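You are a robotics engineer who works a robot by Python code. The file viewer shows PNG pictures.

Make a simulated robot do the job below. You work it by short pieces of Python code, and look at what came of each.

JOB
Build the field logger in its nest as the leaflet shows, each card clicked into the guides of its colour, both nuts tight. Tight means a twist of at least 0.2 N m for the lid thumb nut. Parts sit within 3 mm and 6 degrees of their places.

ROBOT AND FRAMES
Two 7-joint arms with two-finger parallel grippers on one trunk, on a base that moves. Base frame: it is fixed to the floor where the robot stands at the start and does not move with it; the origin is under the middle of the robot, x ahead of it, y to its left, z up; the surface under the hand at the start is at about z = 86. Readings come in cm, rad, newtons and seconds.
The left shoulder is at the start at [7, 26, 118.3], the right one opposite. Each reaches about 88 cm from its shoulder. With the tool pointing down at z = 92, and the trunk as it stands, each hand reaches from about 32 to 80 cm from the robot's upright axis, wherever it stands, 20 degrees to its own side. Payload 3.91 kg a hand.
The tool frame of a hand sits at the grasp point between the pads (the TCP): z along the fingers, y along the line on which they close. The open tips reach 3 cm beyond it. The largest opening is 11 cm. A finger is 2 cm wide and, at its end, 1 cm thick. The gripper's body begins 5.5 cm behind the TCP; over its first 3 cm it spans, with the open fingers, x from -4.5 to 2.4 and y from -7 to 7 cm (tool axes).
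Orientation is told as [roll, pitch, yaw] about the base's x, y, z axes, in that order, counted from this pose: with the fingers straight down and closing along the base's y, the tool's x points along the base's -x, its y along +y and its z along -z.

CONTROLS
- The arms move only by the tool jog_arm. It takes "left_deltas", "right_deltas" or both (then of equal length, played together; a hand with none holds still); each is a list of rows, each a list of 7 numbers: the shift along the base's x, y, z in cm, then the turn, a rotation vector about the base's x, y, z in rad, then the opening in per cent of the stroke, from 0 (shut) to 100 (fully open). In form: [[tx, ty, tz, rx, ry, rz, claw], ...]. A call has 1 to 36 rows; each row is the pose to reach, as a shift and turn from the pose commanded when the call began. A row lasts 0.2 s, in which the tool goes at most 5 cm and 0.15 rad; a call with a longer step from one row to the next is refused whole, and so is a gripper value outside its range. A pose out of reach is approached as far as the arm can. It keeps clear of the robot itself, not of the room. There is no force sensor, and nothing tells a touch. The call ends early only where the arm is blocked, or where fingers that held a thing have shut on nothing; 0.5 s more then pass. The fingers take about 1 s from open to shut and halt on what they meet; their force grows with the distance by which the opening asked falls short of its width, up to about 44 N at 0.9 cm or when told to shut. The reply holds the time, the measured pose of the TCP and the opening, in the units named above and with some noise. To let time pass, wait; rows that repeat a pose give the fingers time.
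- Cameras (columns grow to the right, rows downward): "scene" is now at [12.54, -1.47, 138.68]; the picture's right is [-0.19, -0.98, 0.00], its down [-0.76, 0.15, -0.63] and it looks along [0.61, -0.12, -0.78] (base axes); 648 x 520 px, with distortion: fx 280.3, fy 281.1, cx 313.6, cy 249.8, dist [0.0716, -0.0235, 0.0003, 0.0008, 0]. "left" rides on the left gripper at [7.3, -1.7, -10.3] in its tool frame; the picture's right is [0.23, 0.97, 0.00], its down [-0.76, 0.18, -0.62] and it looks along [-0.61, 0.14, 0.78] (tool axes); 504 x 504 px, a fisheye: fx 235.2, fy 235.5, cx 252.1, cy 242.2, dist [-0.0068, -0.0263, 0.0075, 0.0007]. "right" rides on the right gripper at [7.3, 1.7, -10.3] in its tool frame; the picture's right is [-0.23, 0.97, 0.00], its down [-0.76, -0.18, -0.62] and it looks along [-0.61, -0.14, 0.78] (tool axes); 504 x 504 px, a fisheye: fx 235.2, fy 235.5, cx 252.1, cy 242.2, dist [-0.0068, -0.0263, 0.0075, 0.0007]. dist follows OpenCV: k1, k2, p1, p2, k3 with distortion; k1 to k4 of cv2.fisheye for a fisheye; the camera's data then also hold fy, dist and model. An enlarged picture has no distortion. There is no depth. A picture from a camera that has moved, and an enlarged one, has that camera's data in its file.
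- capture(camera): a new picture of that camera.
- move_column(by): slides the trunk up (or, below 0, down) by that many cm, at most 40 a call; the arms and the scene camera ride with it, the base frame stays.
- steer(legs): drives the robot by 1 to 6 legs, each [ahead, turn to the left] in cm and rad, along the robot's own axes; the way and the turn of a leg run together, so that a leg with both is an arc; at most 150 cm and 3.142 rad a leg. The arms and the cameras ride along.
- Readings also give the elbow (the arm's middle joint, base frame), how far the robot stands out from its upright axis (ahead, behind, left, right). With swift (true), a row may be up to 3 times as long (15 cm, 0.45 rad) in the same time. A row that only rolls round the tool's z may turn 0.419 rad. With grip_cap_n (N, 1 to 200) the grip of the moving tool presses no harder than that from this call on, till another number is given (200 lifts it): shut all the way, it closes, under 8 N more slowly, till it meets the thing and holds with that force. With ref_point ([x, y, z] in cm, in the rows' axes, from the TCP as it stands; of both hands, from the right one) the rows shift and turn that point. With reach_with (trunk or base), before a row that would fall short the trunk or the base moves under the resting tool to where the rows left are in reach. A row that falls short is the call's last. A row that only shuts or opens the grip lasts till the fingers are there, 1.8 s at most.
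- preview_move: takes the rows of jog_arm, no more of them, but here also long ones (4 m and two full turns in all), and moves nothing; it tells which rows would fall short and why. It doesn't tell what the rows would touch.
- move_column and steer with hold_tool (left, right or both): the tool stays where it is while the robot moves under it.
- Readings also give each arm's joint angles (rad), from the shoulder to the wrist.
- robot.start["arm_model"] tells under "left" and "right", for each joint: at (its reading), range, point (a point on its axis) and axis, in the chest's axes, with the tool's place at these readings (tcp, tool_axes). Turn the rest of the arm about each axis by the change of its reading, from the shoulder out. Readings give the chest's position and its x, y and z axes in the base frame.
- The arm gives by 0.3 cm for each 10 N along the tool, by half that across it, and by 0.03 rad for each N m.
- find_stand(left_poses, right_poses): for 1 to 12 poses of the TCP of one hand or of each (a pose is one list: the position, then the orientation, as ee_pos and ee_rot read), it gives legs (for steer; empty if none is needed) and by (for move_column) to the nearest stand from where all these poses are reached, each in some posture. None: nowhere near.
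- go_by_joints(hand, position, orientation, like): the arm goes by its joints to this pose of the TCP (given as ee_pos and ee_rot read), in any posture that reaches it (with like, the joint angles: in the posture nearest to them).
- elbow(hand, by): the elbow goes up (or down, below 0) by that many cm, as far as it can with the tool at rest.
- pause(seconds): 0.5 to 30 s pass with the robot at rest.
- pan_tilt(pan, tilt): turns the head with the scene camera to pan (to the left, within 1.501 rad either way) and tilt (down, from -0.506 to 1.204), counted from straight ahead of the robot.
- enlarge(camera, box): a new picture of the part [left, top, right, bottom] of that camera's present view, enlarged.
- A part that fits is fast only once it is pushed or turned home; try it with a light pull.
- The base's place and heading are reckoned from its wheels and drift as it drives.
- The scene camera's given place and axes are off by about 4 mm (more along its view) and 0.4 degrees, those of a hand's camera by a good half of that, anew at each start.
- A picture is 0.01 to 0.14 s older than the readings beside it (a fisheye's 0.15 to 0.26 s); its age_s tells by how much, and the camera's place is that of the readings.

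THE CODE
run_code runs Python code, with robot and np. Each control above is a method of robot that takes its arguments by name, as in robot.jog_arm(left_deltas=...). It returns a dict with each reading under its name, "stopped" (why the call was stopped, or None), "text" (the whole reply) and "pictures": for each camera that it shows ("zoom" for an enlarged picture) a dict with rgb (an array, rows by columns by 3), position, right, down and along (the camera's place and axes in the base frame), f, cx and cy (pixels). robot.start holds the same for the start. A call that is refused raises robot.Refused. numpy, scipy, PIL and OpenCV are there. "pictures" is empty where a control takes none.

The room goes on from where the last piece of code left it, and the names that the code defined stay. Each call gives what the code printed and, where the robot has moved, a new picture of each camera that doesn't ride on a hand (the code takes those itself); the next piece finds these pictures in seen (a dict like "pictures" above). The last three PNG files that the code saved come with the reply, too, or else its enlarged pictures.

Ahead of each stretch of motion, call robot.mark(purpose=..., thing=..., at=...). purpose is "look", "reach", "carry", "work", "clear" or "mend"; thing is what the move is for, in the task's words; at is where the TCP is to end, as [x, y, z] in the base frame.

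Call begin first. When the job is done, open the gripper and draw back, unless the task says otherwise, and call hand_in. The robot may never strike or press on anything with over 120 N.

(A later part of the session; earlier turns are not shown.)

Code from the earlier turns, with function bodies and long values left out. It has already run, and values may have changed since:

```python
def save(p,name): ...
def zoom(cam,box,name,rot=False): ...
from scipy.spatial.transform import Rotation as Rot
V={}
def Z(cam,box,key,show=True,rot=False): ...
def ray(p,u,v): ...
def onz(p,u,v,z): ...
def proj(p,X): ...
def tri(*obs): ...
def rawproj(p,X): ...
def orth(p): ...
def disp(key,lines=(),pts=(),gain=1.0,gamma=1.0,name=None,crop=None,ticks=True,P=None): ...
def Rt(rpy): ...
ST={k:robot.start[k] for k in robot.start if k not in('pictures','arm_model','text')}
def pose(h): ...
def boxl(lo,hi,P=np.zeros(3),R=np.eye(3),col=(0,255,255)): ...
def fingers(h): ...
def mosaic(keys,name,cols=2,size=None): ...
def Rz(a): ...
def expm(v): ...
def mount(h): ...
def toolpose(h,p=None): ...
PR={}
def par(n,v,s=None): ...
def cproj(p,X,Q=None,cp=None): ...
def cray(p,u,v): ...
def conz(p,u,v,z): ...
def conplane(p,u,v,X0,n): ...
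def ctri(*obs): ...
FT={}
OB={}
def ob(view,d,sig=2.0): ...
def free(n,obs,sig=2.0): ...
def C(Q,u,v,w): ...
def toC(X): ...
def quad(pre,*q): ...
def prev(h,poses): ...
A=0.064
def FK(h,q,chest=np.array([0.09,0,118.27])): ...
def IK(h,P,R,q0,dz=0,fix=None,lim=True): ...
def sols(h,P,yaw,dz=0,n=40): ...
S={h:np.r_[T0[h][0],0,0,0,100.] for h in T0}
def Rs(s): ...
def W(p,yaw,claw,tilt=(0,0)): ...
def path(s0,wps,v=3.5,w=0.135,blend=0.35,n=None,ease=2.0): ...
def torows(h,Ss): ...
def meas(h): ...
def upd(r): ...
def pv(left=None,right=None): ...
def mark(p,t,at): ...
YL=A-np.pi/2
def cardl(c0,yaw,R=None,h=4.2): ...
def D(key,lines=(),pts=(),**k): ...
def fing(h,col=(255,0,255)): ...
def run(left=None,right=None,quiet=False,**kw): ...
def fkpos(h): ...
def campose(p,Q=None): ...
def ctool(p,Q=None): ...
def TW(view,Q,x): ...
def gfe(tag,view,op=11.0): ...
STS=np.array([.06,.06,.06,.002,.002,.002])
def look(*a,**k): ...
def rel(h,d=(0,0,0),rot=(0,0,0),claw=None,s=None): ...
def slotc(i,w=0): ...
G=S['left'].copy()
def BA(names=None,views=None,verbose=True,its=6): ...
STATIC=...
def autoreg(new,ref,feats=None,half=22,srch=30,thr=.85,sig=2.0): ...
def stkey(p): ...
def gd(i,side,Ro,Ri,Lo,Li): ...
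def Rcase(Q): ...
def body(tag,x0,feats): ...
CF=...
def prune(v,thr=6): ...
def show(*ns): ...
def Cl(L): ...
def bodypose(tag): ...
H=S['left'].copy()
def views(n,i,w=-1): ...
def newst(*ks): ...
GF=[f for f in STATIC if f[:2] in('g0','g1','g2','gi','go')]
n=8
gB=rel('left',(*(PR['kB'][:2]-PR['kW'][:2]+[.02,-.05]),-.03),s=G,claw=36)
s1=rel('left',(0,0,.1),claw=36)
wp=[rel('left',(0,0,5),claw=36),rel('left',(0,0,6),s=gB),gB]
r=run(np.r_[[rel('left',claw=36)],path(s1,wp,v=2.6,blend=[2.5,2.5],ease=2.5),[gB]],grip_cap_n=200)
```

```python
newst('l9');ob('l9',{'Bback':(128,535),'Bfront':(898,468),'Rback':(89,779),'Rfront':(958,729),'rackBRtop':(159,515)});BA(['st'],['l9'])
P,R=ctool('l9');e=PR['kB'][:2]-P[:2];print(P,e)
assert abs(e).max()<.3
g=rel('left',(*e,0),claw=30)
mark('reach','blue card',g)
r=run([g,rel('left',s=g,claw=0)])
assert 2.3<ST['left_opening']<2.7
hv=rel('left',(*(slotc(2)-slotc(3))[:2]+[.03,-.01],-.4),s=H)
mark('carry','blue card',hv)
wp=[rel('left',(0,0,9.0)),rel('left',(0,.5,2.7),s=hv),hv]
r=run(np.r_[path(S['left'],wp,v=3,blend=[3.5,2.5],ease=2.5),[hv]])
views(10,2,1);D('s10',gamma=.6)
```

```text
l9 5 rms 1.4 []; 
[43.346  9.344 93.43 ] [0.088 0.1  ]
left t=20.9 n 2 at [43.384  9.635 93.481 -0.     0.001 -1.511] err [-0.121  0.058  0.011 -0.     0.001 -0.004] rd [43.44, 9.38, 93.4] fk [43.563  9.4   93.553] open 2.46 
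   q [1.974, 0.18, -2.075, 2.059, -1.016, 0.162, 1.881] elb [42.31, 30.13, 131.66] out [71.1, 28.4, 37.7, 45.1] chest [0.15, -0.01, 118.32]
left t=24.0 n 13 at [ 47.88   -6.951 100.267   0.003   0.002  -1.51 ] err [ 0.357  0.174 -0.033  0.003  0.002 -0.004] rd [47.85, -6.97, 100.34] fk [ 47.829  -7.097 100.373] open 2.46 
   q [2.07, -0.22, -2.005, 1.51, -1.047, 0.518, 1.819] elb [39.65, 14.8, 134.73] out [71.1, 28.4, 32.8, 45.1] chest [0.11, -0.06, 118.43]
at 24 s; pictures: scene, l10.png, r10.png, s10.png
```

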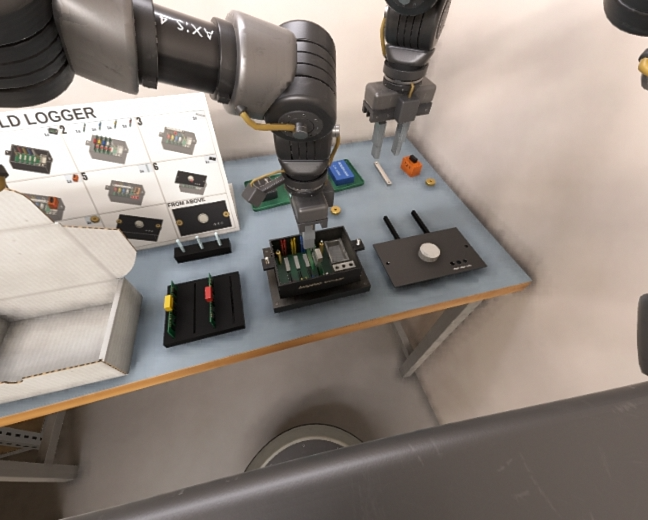

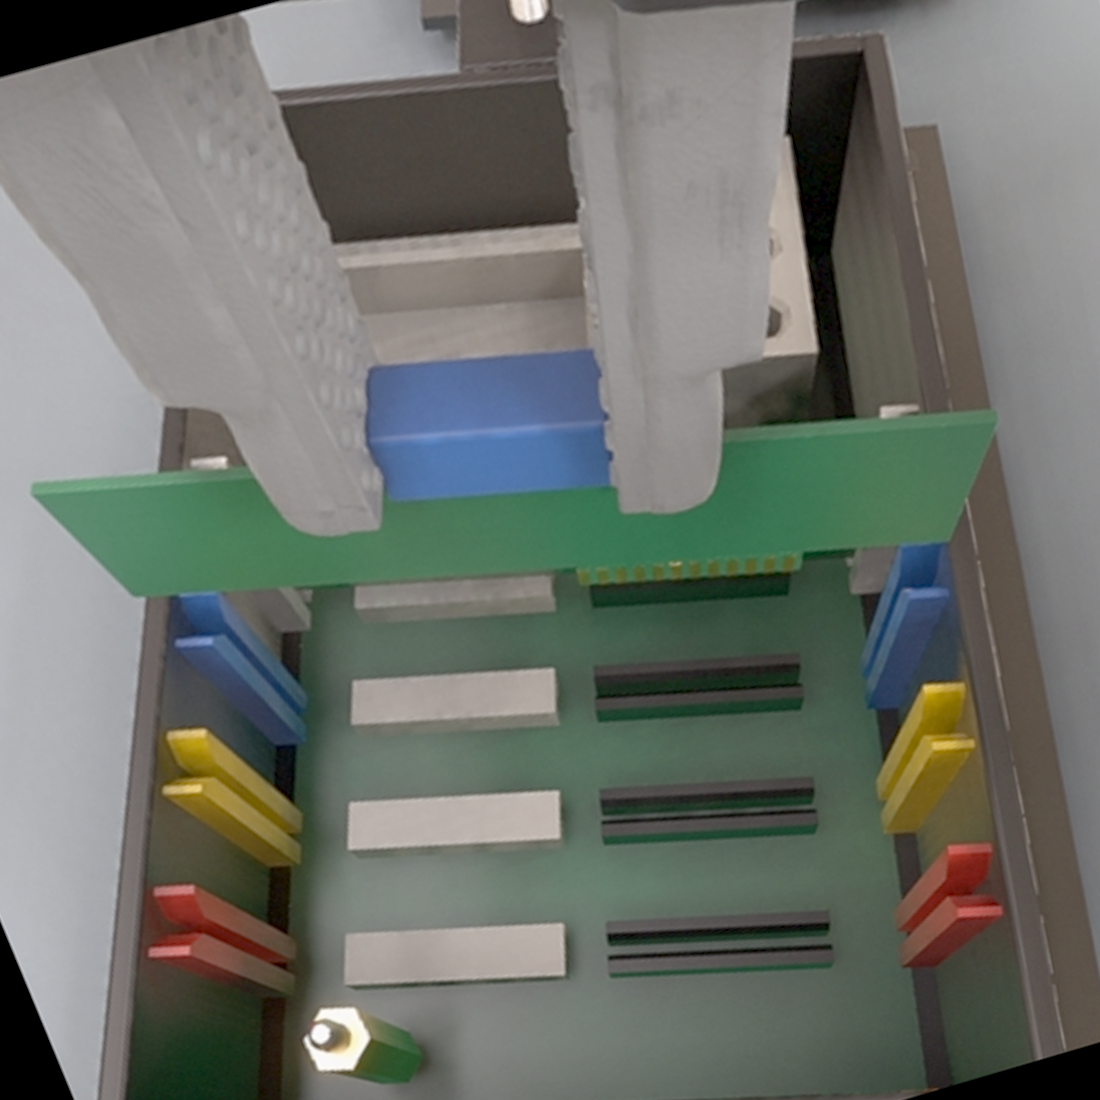

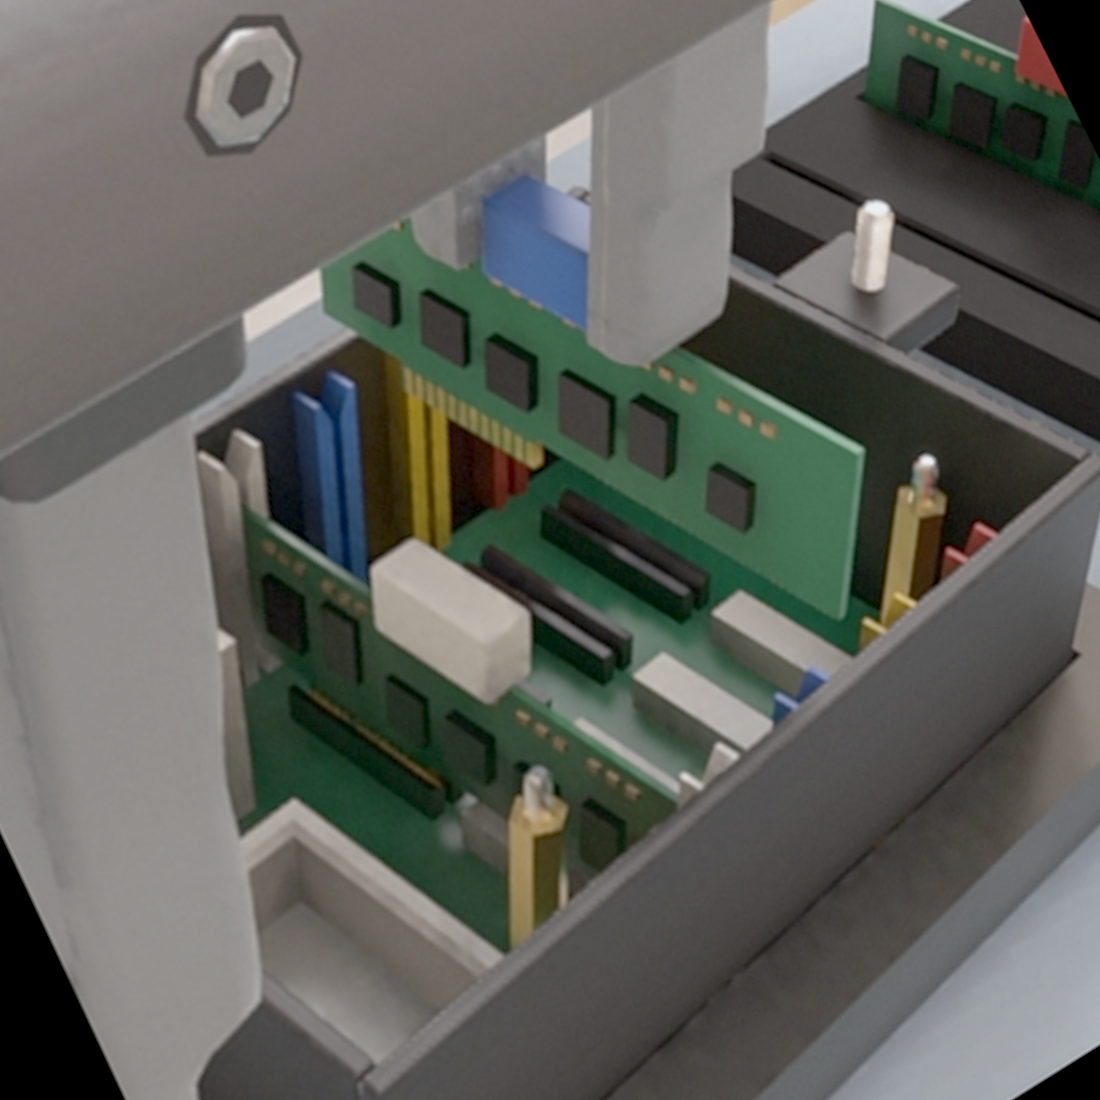

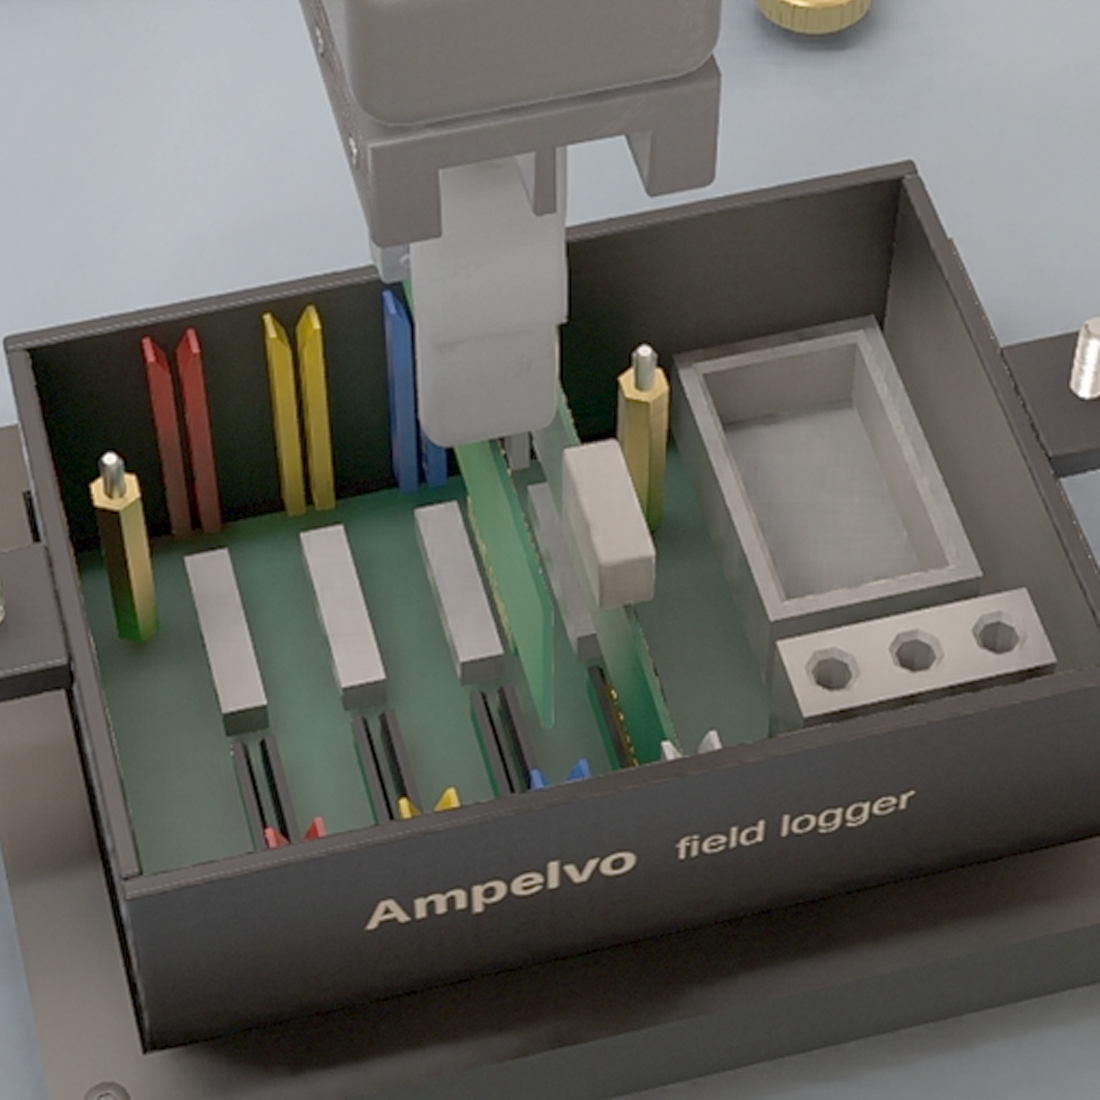

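```python
def reg3(n,lref=('l3',)):
    l,s,rr='l%d'%n,'s%d'%n,'r%d'%n;newst(l,s,rr)
    for k in(l,s,rr):par('st_'+k,np.zeros(6),STS*[2,2,1.5,1.5,1.5,2.5])
    PR['st_'+rr]=PR['st_right_10.9'].copy()
    for ref in lref:autoreg(l,ref,feats=GF+['cFR','postL'],half=16,thr=.8)
    prune(l,10);autoreg(s,'s3');prune(s);autoreg(rr,'r1',srch=40);prune(rr,8)
    return [l,s,rr]
vs=reg3(10)
body('B10',[0,1.2,4.3,0,0,0],CF)
ob('l10',{'B10BtC':(32,490),'B10FtC':(996,416),'B10BbL':(134,597),'B10FbL':(948,541)});ob('s10',{'B10FtC':(550,608),'B10FbC':(548,725)},3);ob('r10',{'B10BtC':(861,450),'B10BbC':(843,617),'B10FbR':(324,311)})
BA(['st','B10'],vs,its=15);show('B10',*['st_'+k for k in vs]);print(toC(ctool('l10')[0]),PR['slot'][0]-2*PR['slot'][1])
print('white tab',toC(ctri(('s10',597,567),('r10',413,537))[0]),toC(ctri(('s10',654,556),('r10',369,565))[0]),toC(ctri(('s10',615,439),('r10',488,643))[0]),toC(ctri(('s10',563,450),('r10',531,614))[0]))
print('hex top',toC(ctri(('s10',643,383),('r10',539,810))[0]),toC(ctri(('s10',114,491),('r10',922,500),('l10',337,1040))[0]))
```

```text
auto l10 25 / 34
auto s10 25 / 31
auto r10 14 / 27
l10 29 rms 1.7 []; s10 27 rms 1.5 [('piFR', [4.9, -0.4])]; r10 16 rms 1.5 []; 
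B10 [0.1716, 1.4088, 4.4226, -0.0004, 0.0037, -0.0003] +- [0.016, 0.02, 0.021, 0.007, 0.003, 0.002]
st_l10 [-0.1825, -0.0981, 0.0775, -0.001, 0.0013, 0.0003] +- [0.022, 0.02, 0.021, 0.002, 0.002, 0.001]
st_s10 [0.0014, -0.0247, 0.002, 0.0005, 0.0012, 0.0006] +- [0.072, 0.084, 0.066, 0.001, 0.001, 0.001]
st_r10 [-0.1215, -0.0218, 0.0207, 0.0001, 0.0032, -0.0014] +- [0.062, 0.062, 0.061, 0.002, 0.002, 0.002]
[0.176 1.342 7.582] 1.1924282282255527
white tab [-1.429 -0.47  -0.269] [-1.457 -1.447 -0.244] [ 1.159 -1.462 -0.235] [ 1.181 -0.528 -0.267]
hex top [ 3.271 -2.588 -1.527] [ 3.291  7.089 -1.562]
at 24 s; pictures: none, as the robot has not moved
```

```python
def cv(u,v,w=0):return Rcase(PR)@np.array([u,v,w],float)
def inhand(tag,view):
    P,R=ctool(view);Pb,Rb=bodypose(tag);return R.T@(Pb-P),R.T@Rb
def held(view,IH):
    P,R=ctool(view);return np.r_[toC(P+R@IH[0]),Rot.from_matrix(Rcase(PR).T@R@IH[1]).as_rotvec()]
def quick(n,i,w,refs,show=True):
    k='l%d'%n;look('left',slotc(i,w),7.5,k,up=(0,-1,0.3),N=1100,gamma=.6,show=show);newst(k);par('st_'+k,np.zeros(6),STS*[2,2,1.5,1.5,1.5,2.5])
    for ref in refs:autoreg(k,ref,feats=GF+['cFR','postL','cFL','cBL','studL'],half=16,thr=.8)
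    prune(k,8);BA(['st'],[k],its=15);x=held(k,IH);print('held',x,'slot v',PR['slot'][0]-i*PR['slot'][1],'true-cmd',ctool(k)[0]-S['left'][:3]);return x
IH=inhand('B10','l10')
mark('carry','blue card',slotc(2,1.6))
g=rel('left',cv(-.13,-.18,-.8))
r=run([rel('left',cv(-.1,-.14,-.45)),g,g]);x=quick(11,2,0,['l10'],False)
```

```text
left t=24.8 n 3 at [47.587 -7.215 99.487  0.     0.    -1.51 ] err [ 0.183  0.098 -0.013  0.     0.    -0.004] rd [47.6, -7.28, 99.6] fk [47.537 -7.363 99.655] open 2.46 
   q [2.056, -0.227, -2.005, 1.513, -1.045, 0.503, 1.829] elb [39.69, 14.96, 134.12] out [71.1, 28.4, 32.8, 45.1] chest [0.1, -0.07, 118.43]
auto l11 25 / 25
l11 24 rms 1.5 []; 
held [ 0.068  1.182  3.733 -0.001  0.001  0.001] slot v 1.1924282282255527 true-cmd [0.197 0.03  0.155]
at 25 s; pictures: scene, 229_zoom.png
```

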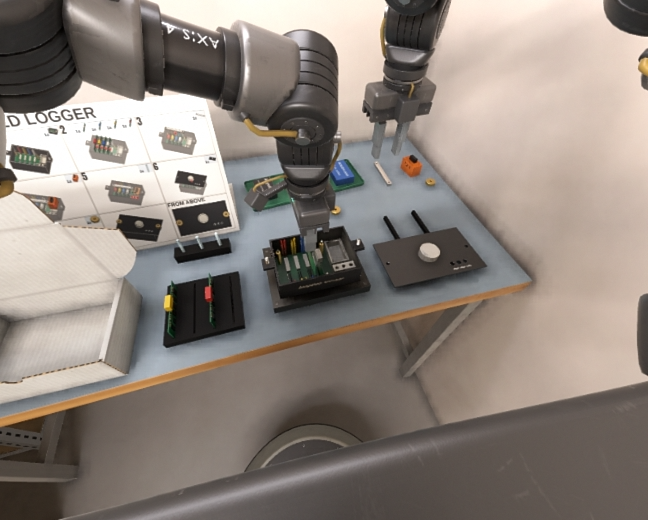

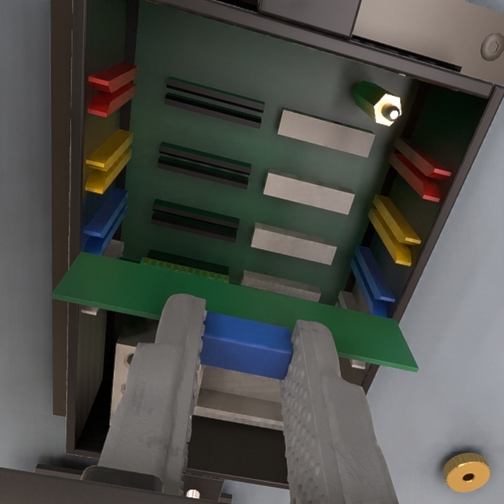

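```python
b=cv(-.04,0,0)
r=run([rel('left',b+[0,0,z]) for z in(-.3,-.7,-1.2,-1.7,-2.0)]);x=quick(12,2,-1,['l10'],False)
assert abs(x[2]-1.7)<.35 and abs(x[4])<.02
mark('work','blue card',slotc(2,1.6))
dz=-(x[2]+1.62)-.75
r=run([rel('left',(0,0,dz*f)) for f in(.14,.34,.52,.66,.78,.87,.95,1,1)]);x=quick(13,2,-2,['l12'])
look('right',C(PR,0,0,-3),7,'r13',up=(0,0,1),N=1000,gamma=.6)
```

```text
left t=26.1 n 5 at [47.49  -7.293 97.417  0.001  0.002 -1.509] err [ 0.126  0.023 -0.083  0.001  0.002 -0.002] rd [47.42, -7.26, 97.51] fk [47.592 -7.362 97.575] open 2.46 
   q [2.014, -0.234, -2.021, 1.51, -1.037, 0.464, 1.833] elb [40.13, 14.58, 132.52] out [71.1, 28.4, 32.9, 45.1] chest [0.11, -0.06, 118.43]
auto l12 24 / 25
l12 22 rms 2.4 [('gi2FL', [-8.2, -3.1])]; 
held [-0.049  1.127  1.676  0.     0.003  0.001] slot v 1.1924282282255527 true-cmd [ 0.128 -0.033  0.098]
left t=27.9 n 9 at [47.46  -7.289 94.238  0.003 -0.003 -1.509] err [ 0.095  0.027  0.784  0.003 -0.003 -0.002] rd [47.32, -7.26, 94.32] fk [47.426 -7.201 94.274] open 2.46 
   q [1.96, -0.251, -2.065, 1.504, -1.002, 0.41, 1.841] elb [40.83, 14.2, 130.68] out [70.9, 28.4, 33.0, 45.0] chest [-0.2, 0.14, 118.26]
auto l13 20 / 21
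l13 18 rms 1.7 []; 
held [-0.09   1.18  -1.639 -0.    -0.002  0.002] slot v 1.1924282282255527 true-cmd [0.069 0.018 0.829]
at 28 s; pictures: scene, l13.png, r13.png
```

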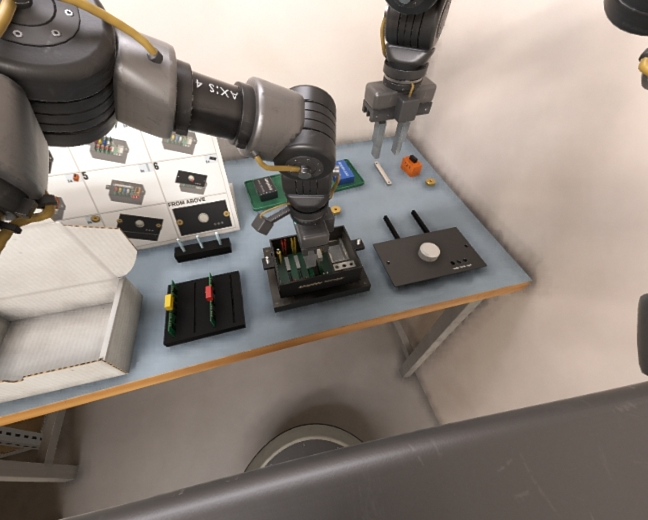

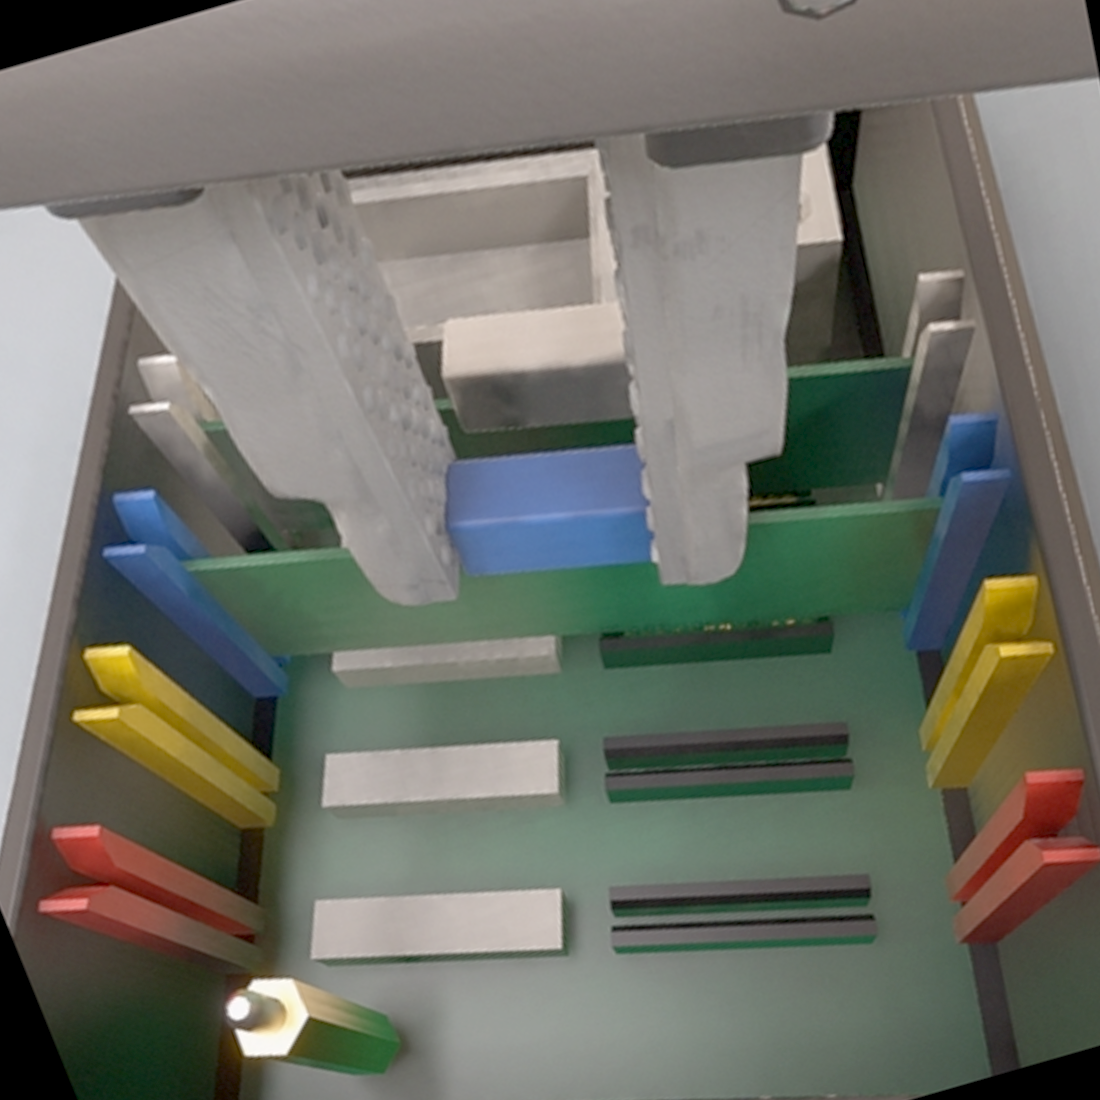

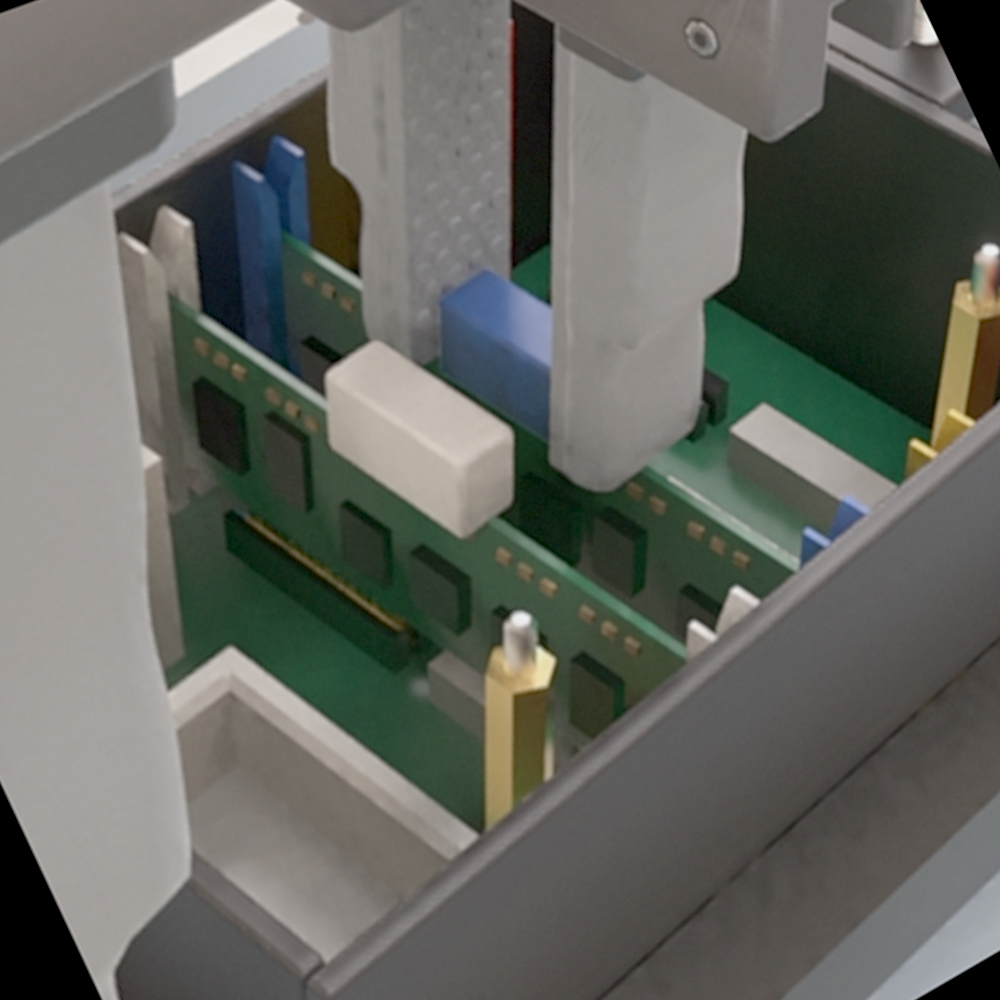

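```python
mark('work','blue card',rel('left',(0,0,1.25)))
r=run([rel('left',(0,0,z)) for z in(.3,.5,.62)],grip_cap_n=1.0);x=quick(14,2,-2,['l13'],False)
r=run([rel('left',(0,0,z)) for z in(.15,.3,.45,.6,.6)]);x=quick(15,2,-2,['l13'])
def seatcrop(ns,v):
    ks=[]
    for n in ns:
        for t,u in(('t',3.2),('u',-2.2)):
            q=cproj(V['l%d'%n],C(PR,u,v,-4.8));D('l%d'%n,crop=(q[0]-150,q[1]-50,q[0]+150,q[1]+50),gamma=.5,name=t+'%d'%n);ks.append(t+'%d'%n)
    mosaic(ks,'m',2)
seatcrop((13,14,15),1.19)
look('right',C(PR,0,0,-3),7,'r15',up=(0,0,1),N=1000,gamma=.6)
```

```text
left t=29.2 n 3 at [47.482 -7.322 94.404  0.002 -0.005 -1.509] err [ 0.117 -0.006  0.33   0.002 -0.005 -0.002] rd [47.46, -7.35, 94.27] fk [47.424 -7.344 94.212] open 2.57 
   q [1.96, -0.248, -2.059, 1.511, -1.004, 0.407, 1.847] elb [40.96, 13.82, 130.54] out [71.1, 28.4, 32.9, 45.0] chest [0.01, 0.01, 118.19]
auto l14 18 / 18
l14 18 rms 1.8 []; 
held [-0.096  1.178 -1.667  0.    -0.003  0.003] slot v 1.1924282282255527 true-cmd [0.061 0.015 0.181]
left t=30.7 n 5 at [47.38  -7.138 94.408  0.005 -0.005 -1.509] err [ 0.016  0.177 -0.266  0.005 -0.005 -0.002] rd [47.4, -7.28, 94.48] fk [47.29  -7.337 94.545] open 2.59 
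   q [1.965, -0.248, -2.054, 1.515, -1.009, 0.408, 1.848] elb [41.01, 14.23, 130.5] out [71.1, 28.4, 32.9, 45.1] chest [-0.01, 0.02, 118.31]
auto l15 18 / 18
l15 16 rms 1.5 []; 
held [-0.098  1.174 -1.552 -0.002 -0.004  0.003] slot v 1.1924282282255527 true-cmd [ 0.053  0.017 -0.304]
at 31 s; pictures: scene, l15.png, m.png, r15.png
```

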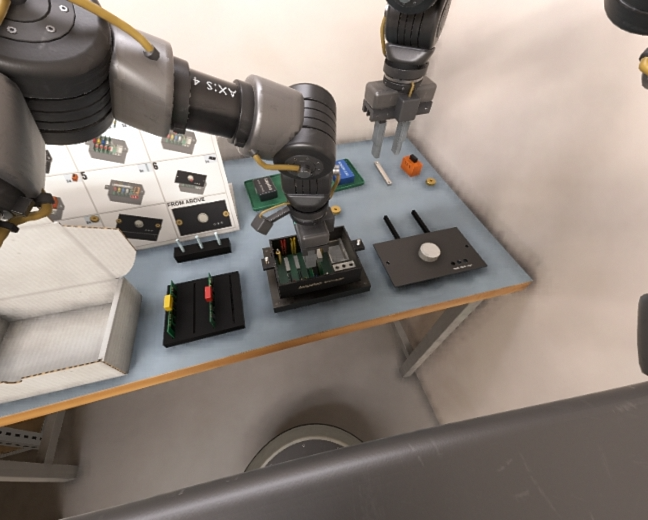

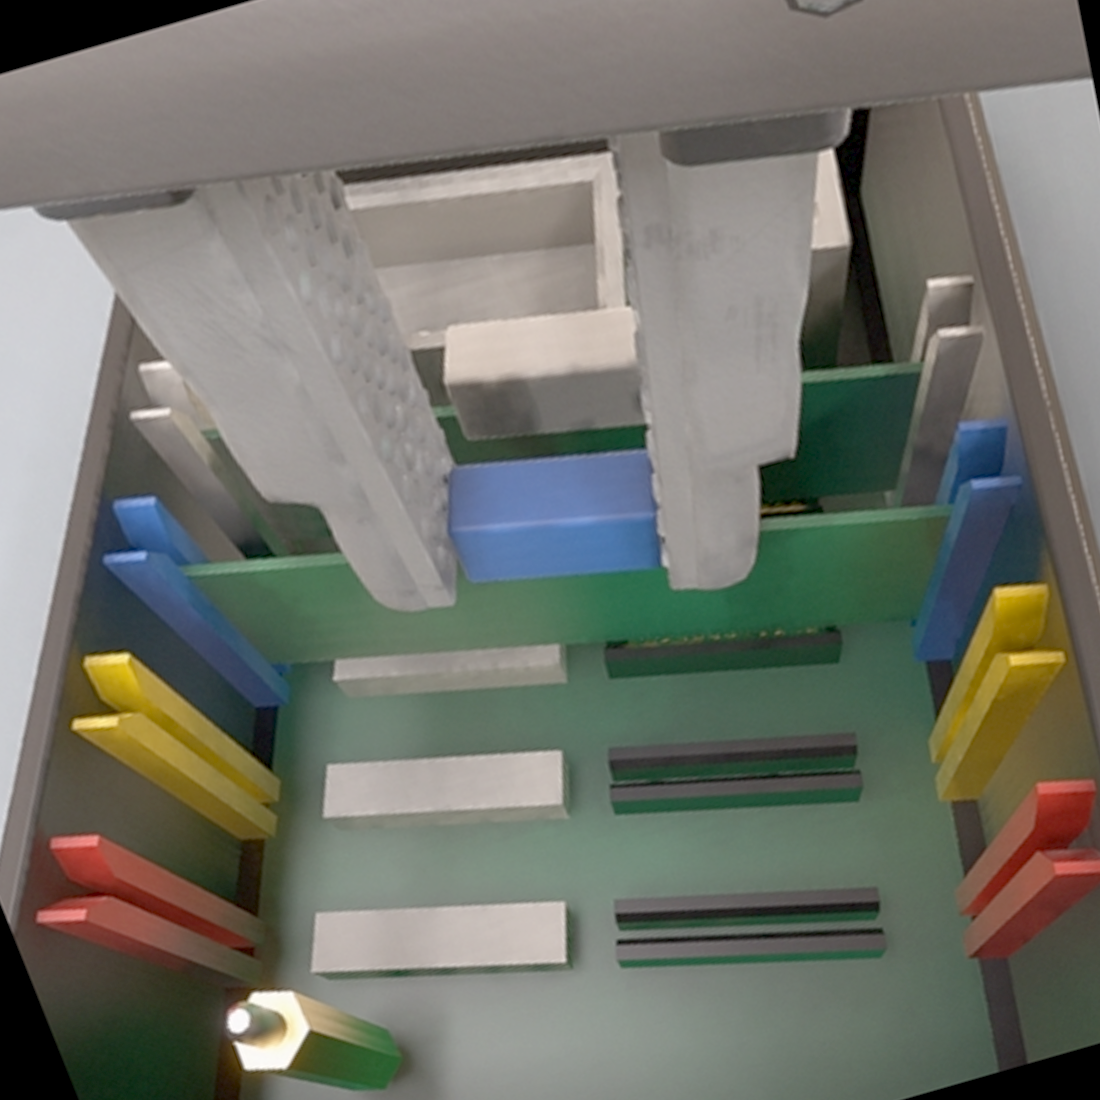

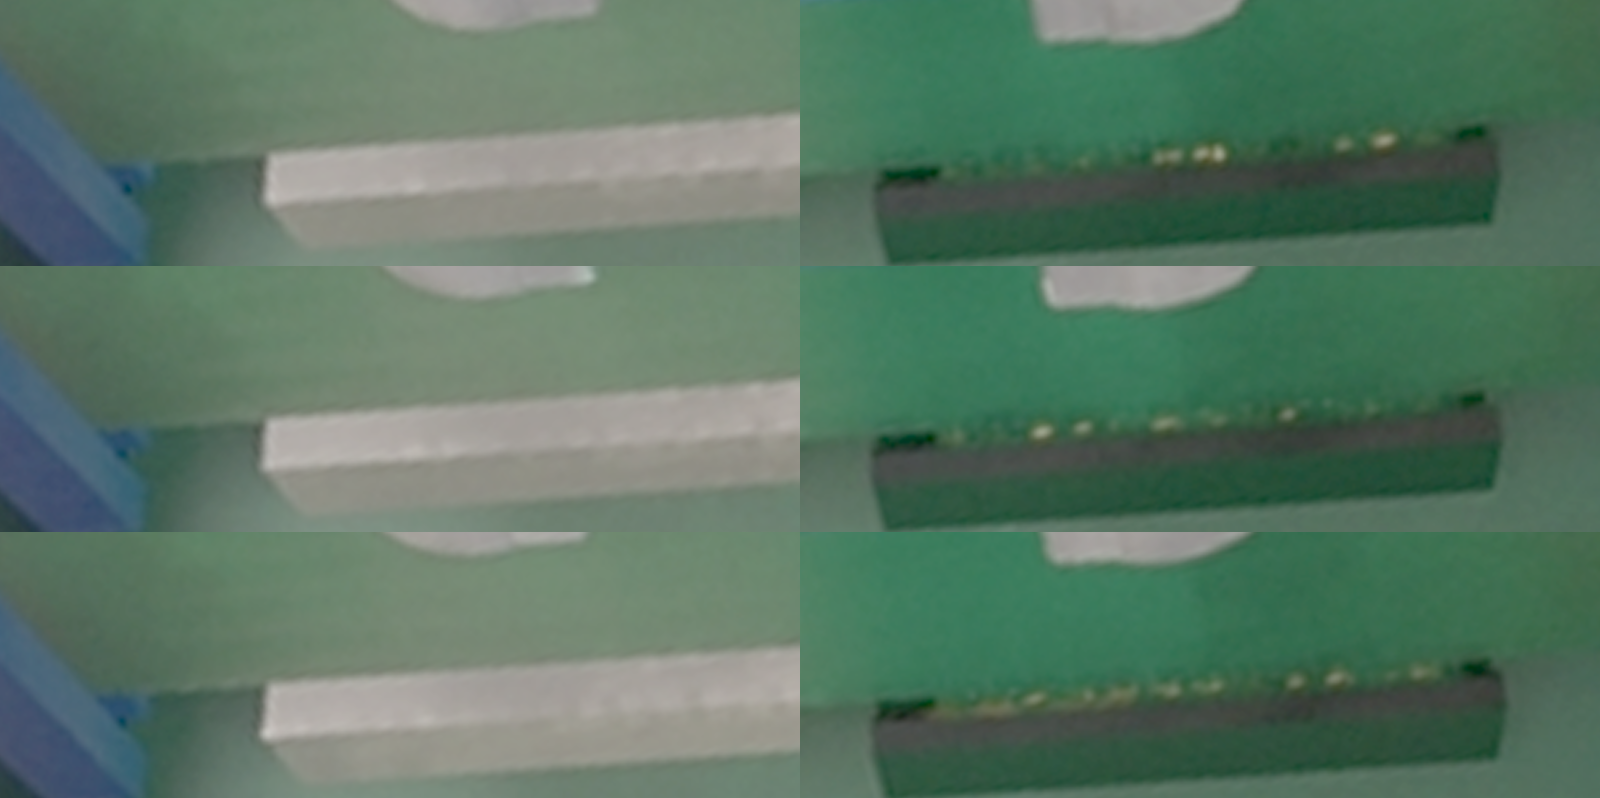

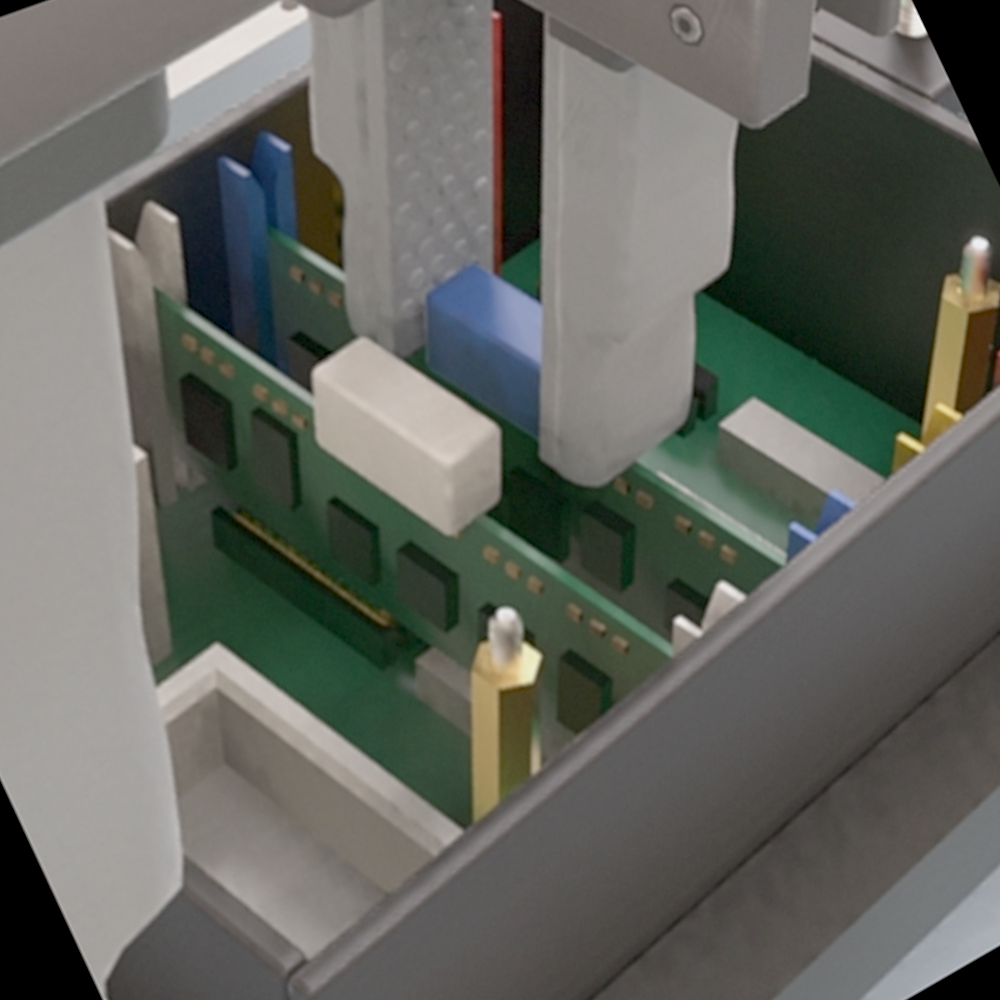

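```python
o=rel('left',claw=36);w1=rel('left',cv(0,-2.2,.25),claw=36);w2=w1.copy();w2[2]=93.35
mark('mend','white card',w2)
rows=[o]+[rel('left',cv(0,v,z),claw=36) for v,z in((-.5,.3),(-1.4,.45),(-2.1,.35),(-2.2,0),(-2.2,-.5),(-2.2,-.95))]+[w2,w2]
r=run(rows,grip_cap_n=200)
look('right',C(PR,0,0,-3),7,'r16',up=(0,0,1),N=1000,gamma=.6)
LEAN=.2;tl=np.array([np.cos(A),np.sin(A)])*LEAN;upv=expm([*tl,0])@[0,0,1]
gY=W(np.r_[PR['kY'][:2],PR['card'][1]]+3.25*upv+[.05,.12,0],YL,36,tl)
mark('reach','yellow card',gY)
m1=rel('left',(0,-1.5,5.5),s=gY)
wp=[rel('left',(0,0,6.5)),m1,gY]
p_=np.r_[path(S['left'],wp,v=2.8,blend=[2.5,2.5],ease=2.5),[gY]];pv(p_)
r=run(p_)
look('left',[42.7,20.2,90.5],7,'l17',up=(0,-1,0.3),N=1000,show=False);D('l17',cardl([*PR['kY'][:2],PR['card'][1]],A,h=2.7),gamma=.7)
look('right',C(PR,0,0,-3),7,'r17',up=(0,0,1),N=1000,gamma=.6)
```

```text
left t=32.9 n 9 at [47.568 -9.582 93.999  0.003 -0.005 -1.507] err [ 0.062 -0.071  0.649  0.003 -0.005 -0.001] rd [47.62, -9.62, 94.09] fk [47.517 -9.71  94.158] open 4.02 
   q [1.944, -0.311, -2.059, 1.419, -1.019, 0.435, 1.827] elb [40.2, 11.78, 129.62] out [70.9, 28.4, 33.2, 45.0] chest [-0.1, -0.03, 118.35]
every row is in reach
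left t=36.7 n 18 at [42.822 19.796 93.175  0.202  0.013 -1.503] err [ 0.002  0.131 -0.274  0.002 -0.     0.004] rd [42.77, 19.75, 93.28] fk [42.851 19.774 93.285] open 4.0 
   q [2.035, 0.264, -2.225, 2.152, -1.101, 0.164, 1.815] elb [41.01, 33.43, 133.32] out [71.0, 28.4, 41.1, 45.1] chest [-0.04, -0.03, 118.37]
at 37 s; pictures: scene, r16.png, l17.png, r17.png
```

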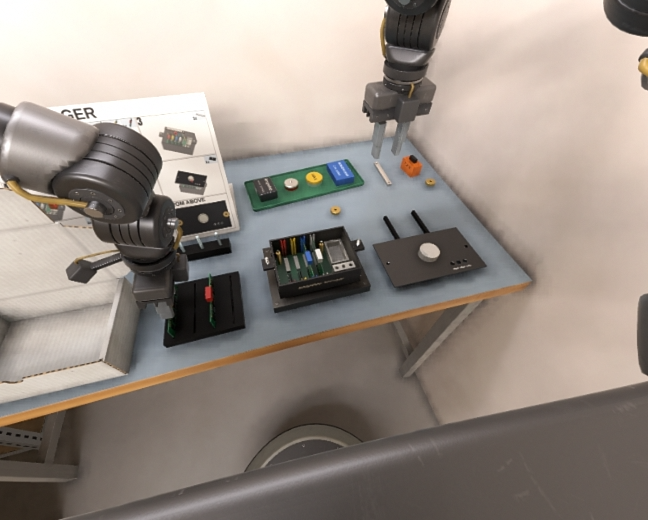

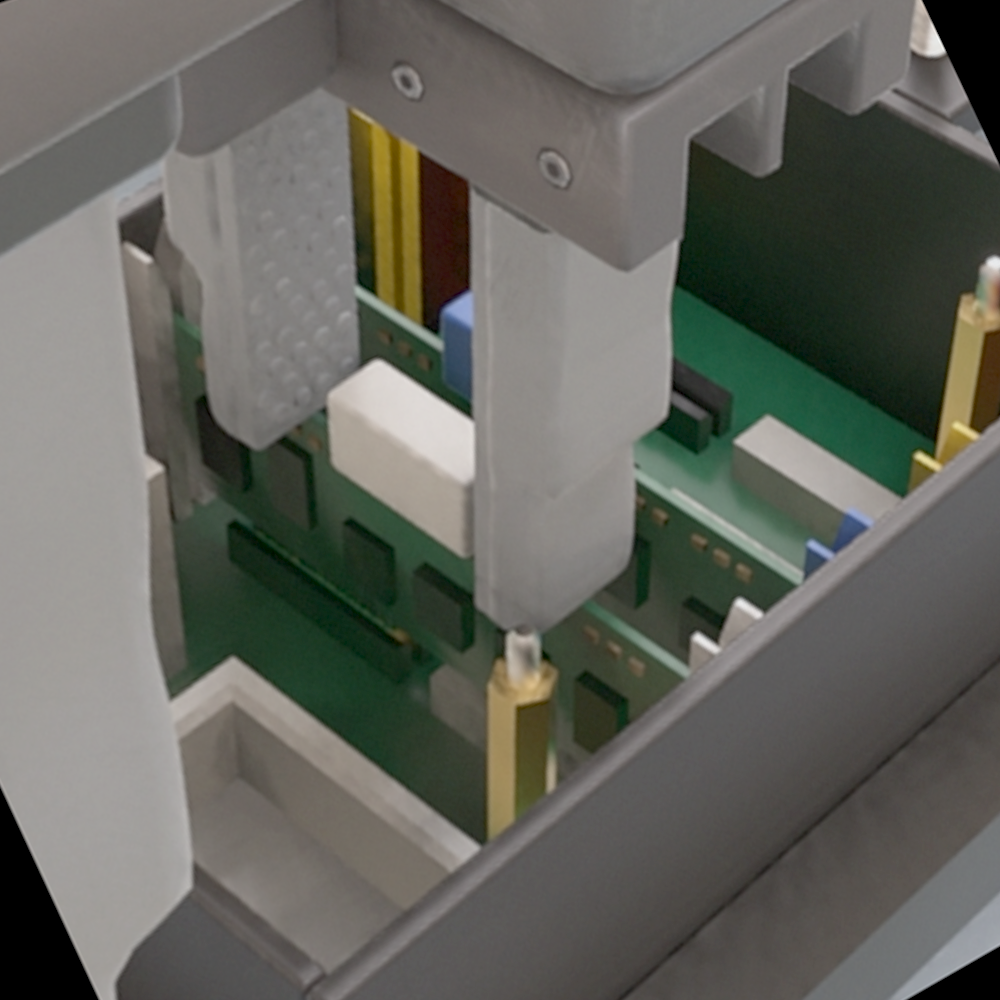

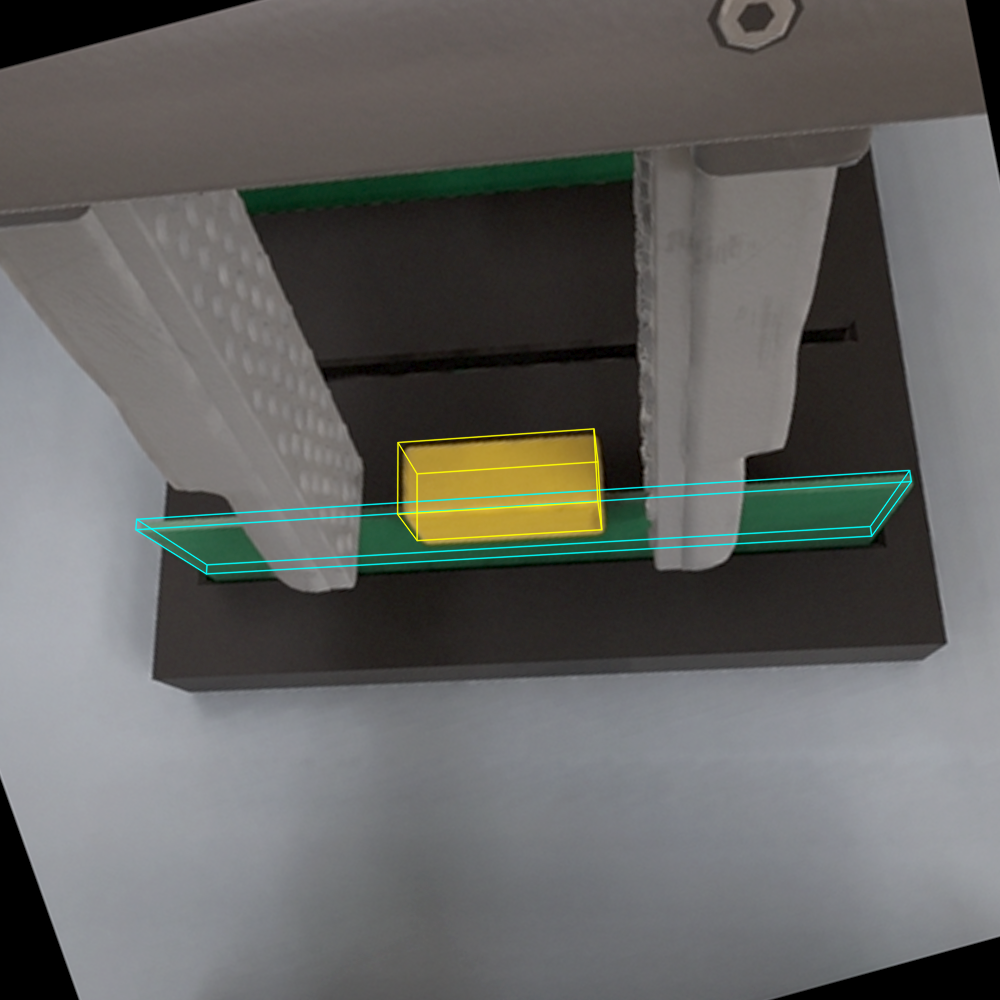

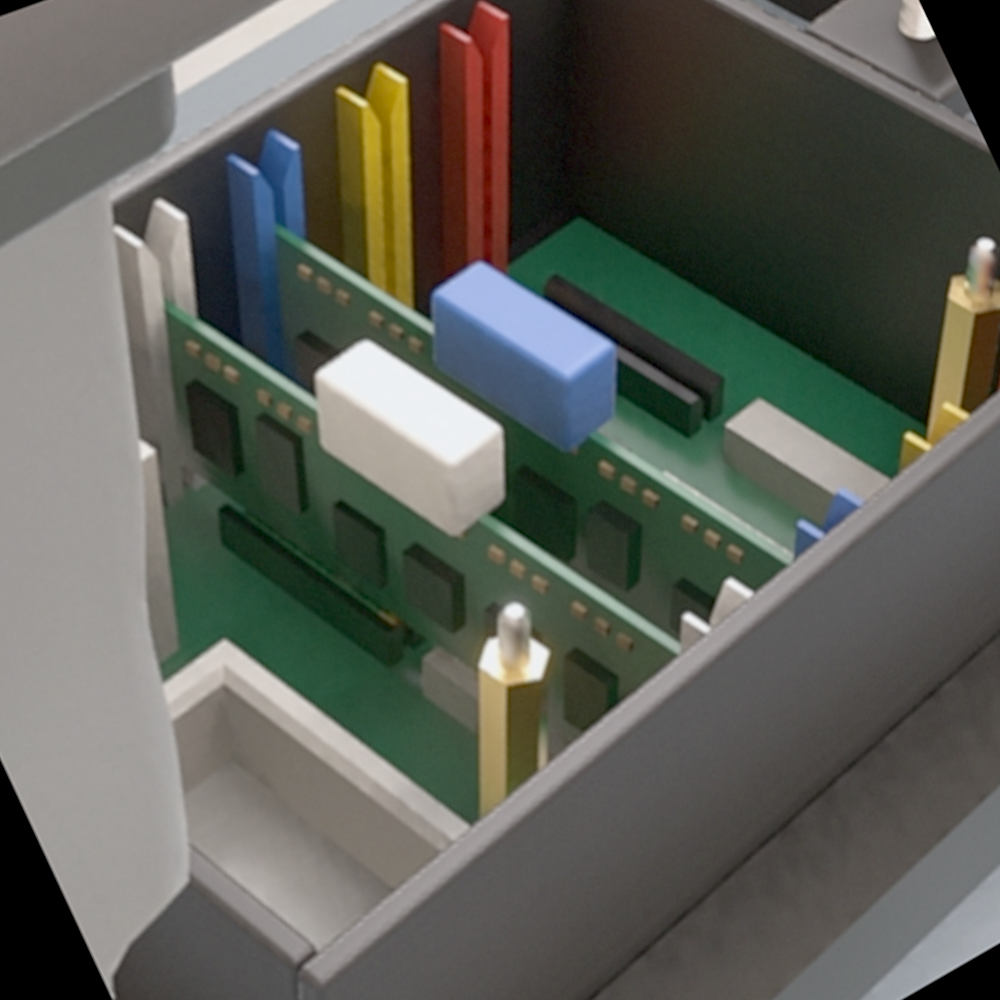

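```python
newst('l17');ob('l17',{'Yback':(140,526),'Yfront':(912,481)});BA(['st'],['l17'])
P,R=ctool('l17');e=np.r_[PR['kY'][:2],PR['card'][1]]+3.2*upv-P;print(P,e)
assert abs(e).max()<.35
g=rel('left',e*[1,.7,.8],claw=30)
mark('reach','yellow card',g)
r=run([g,rel('left',s=g,claw=0)])
assert 2.3<ST['left_opening']<2.7
hv=W(slotc(1,4.2)+3.2*upv+[-.1,0,-.05],YL,0,tl)
mark('carry','yellow card',hv)
wp=[rel('left',(0,0,5)),rel('left',(.6,-4,8.8)),rel('left',(0,.5,2.7),s=hv),hv]
r=run(np.r_[path(S['left'],wp,v=3,blend=[2,2.5,2.5],ease=2.5),[hv]])
views(18,1,1);D('s18',gamma=.6)
```

```text
l17 2 rms 1.7 []; 
[42.864 19.754 93.197] [-0.095 -0.199  0.202]
left t=37.3 n 2 at [42.726 19.617 93.303  0.204  0.014 -1.504] err [ 0.001  0.091 -0.307  0.004  0.001  0.003] rd [42.58, 19.81, 93.44] fk [42.669 19.717 93.375] open 2.44 
   q [2.037, 0.26, -2.222, 2.157, -1.101, 0.168, 1.824] elb [41.19, 33.27, 133.46] out [71.1, 28.4, 41.0, 45.1] chest [0.0, 0.06, 118.4]
left t=40.6 n 15 at [ 47.158  -5.572 100.207   0.204   0.013  -1.502] err [-0.171  0.081  0.158  0.004 -0.     0.005] rd [47.21, -5.72, 100.08] fk [ 47.051  -5.675 100.12 ] open 2.44 
   q [2.115, -0.354, -2.098, 1.415, -1.154, 0.66, 1.761] elb [37.31, 10.25, 134.67] out [71.1, 28.4, 33.3, 45.1] chest [-0.12, -0.02, 118.24]
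at 41 s; pictures: scene, l18.png, r18.png, s18.png
```

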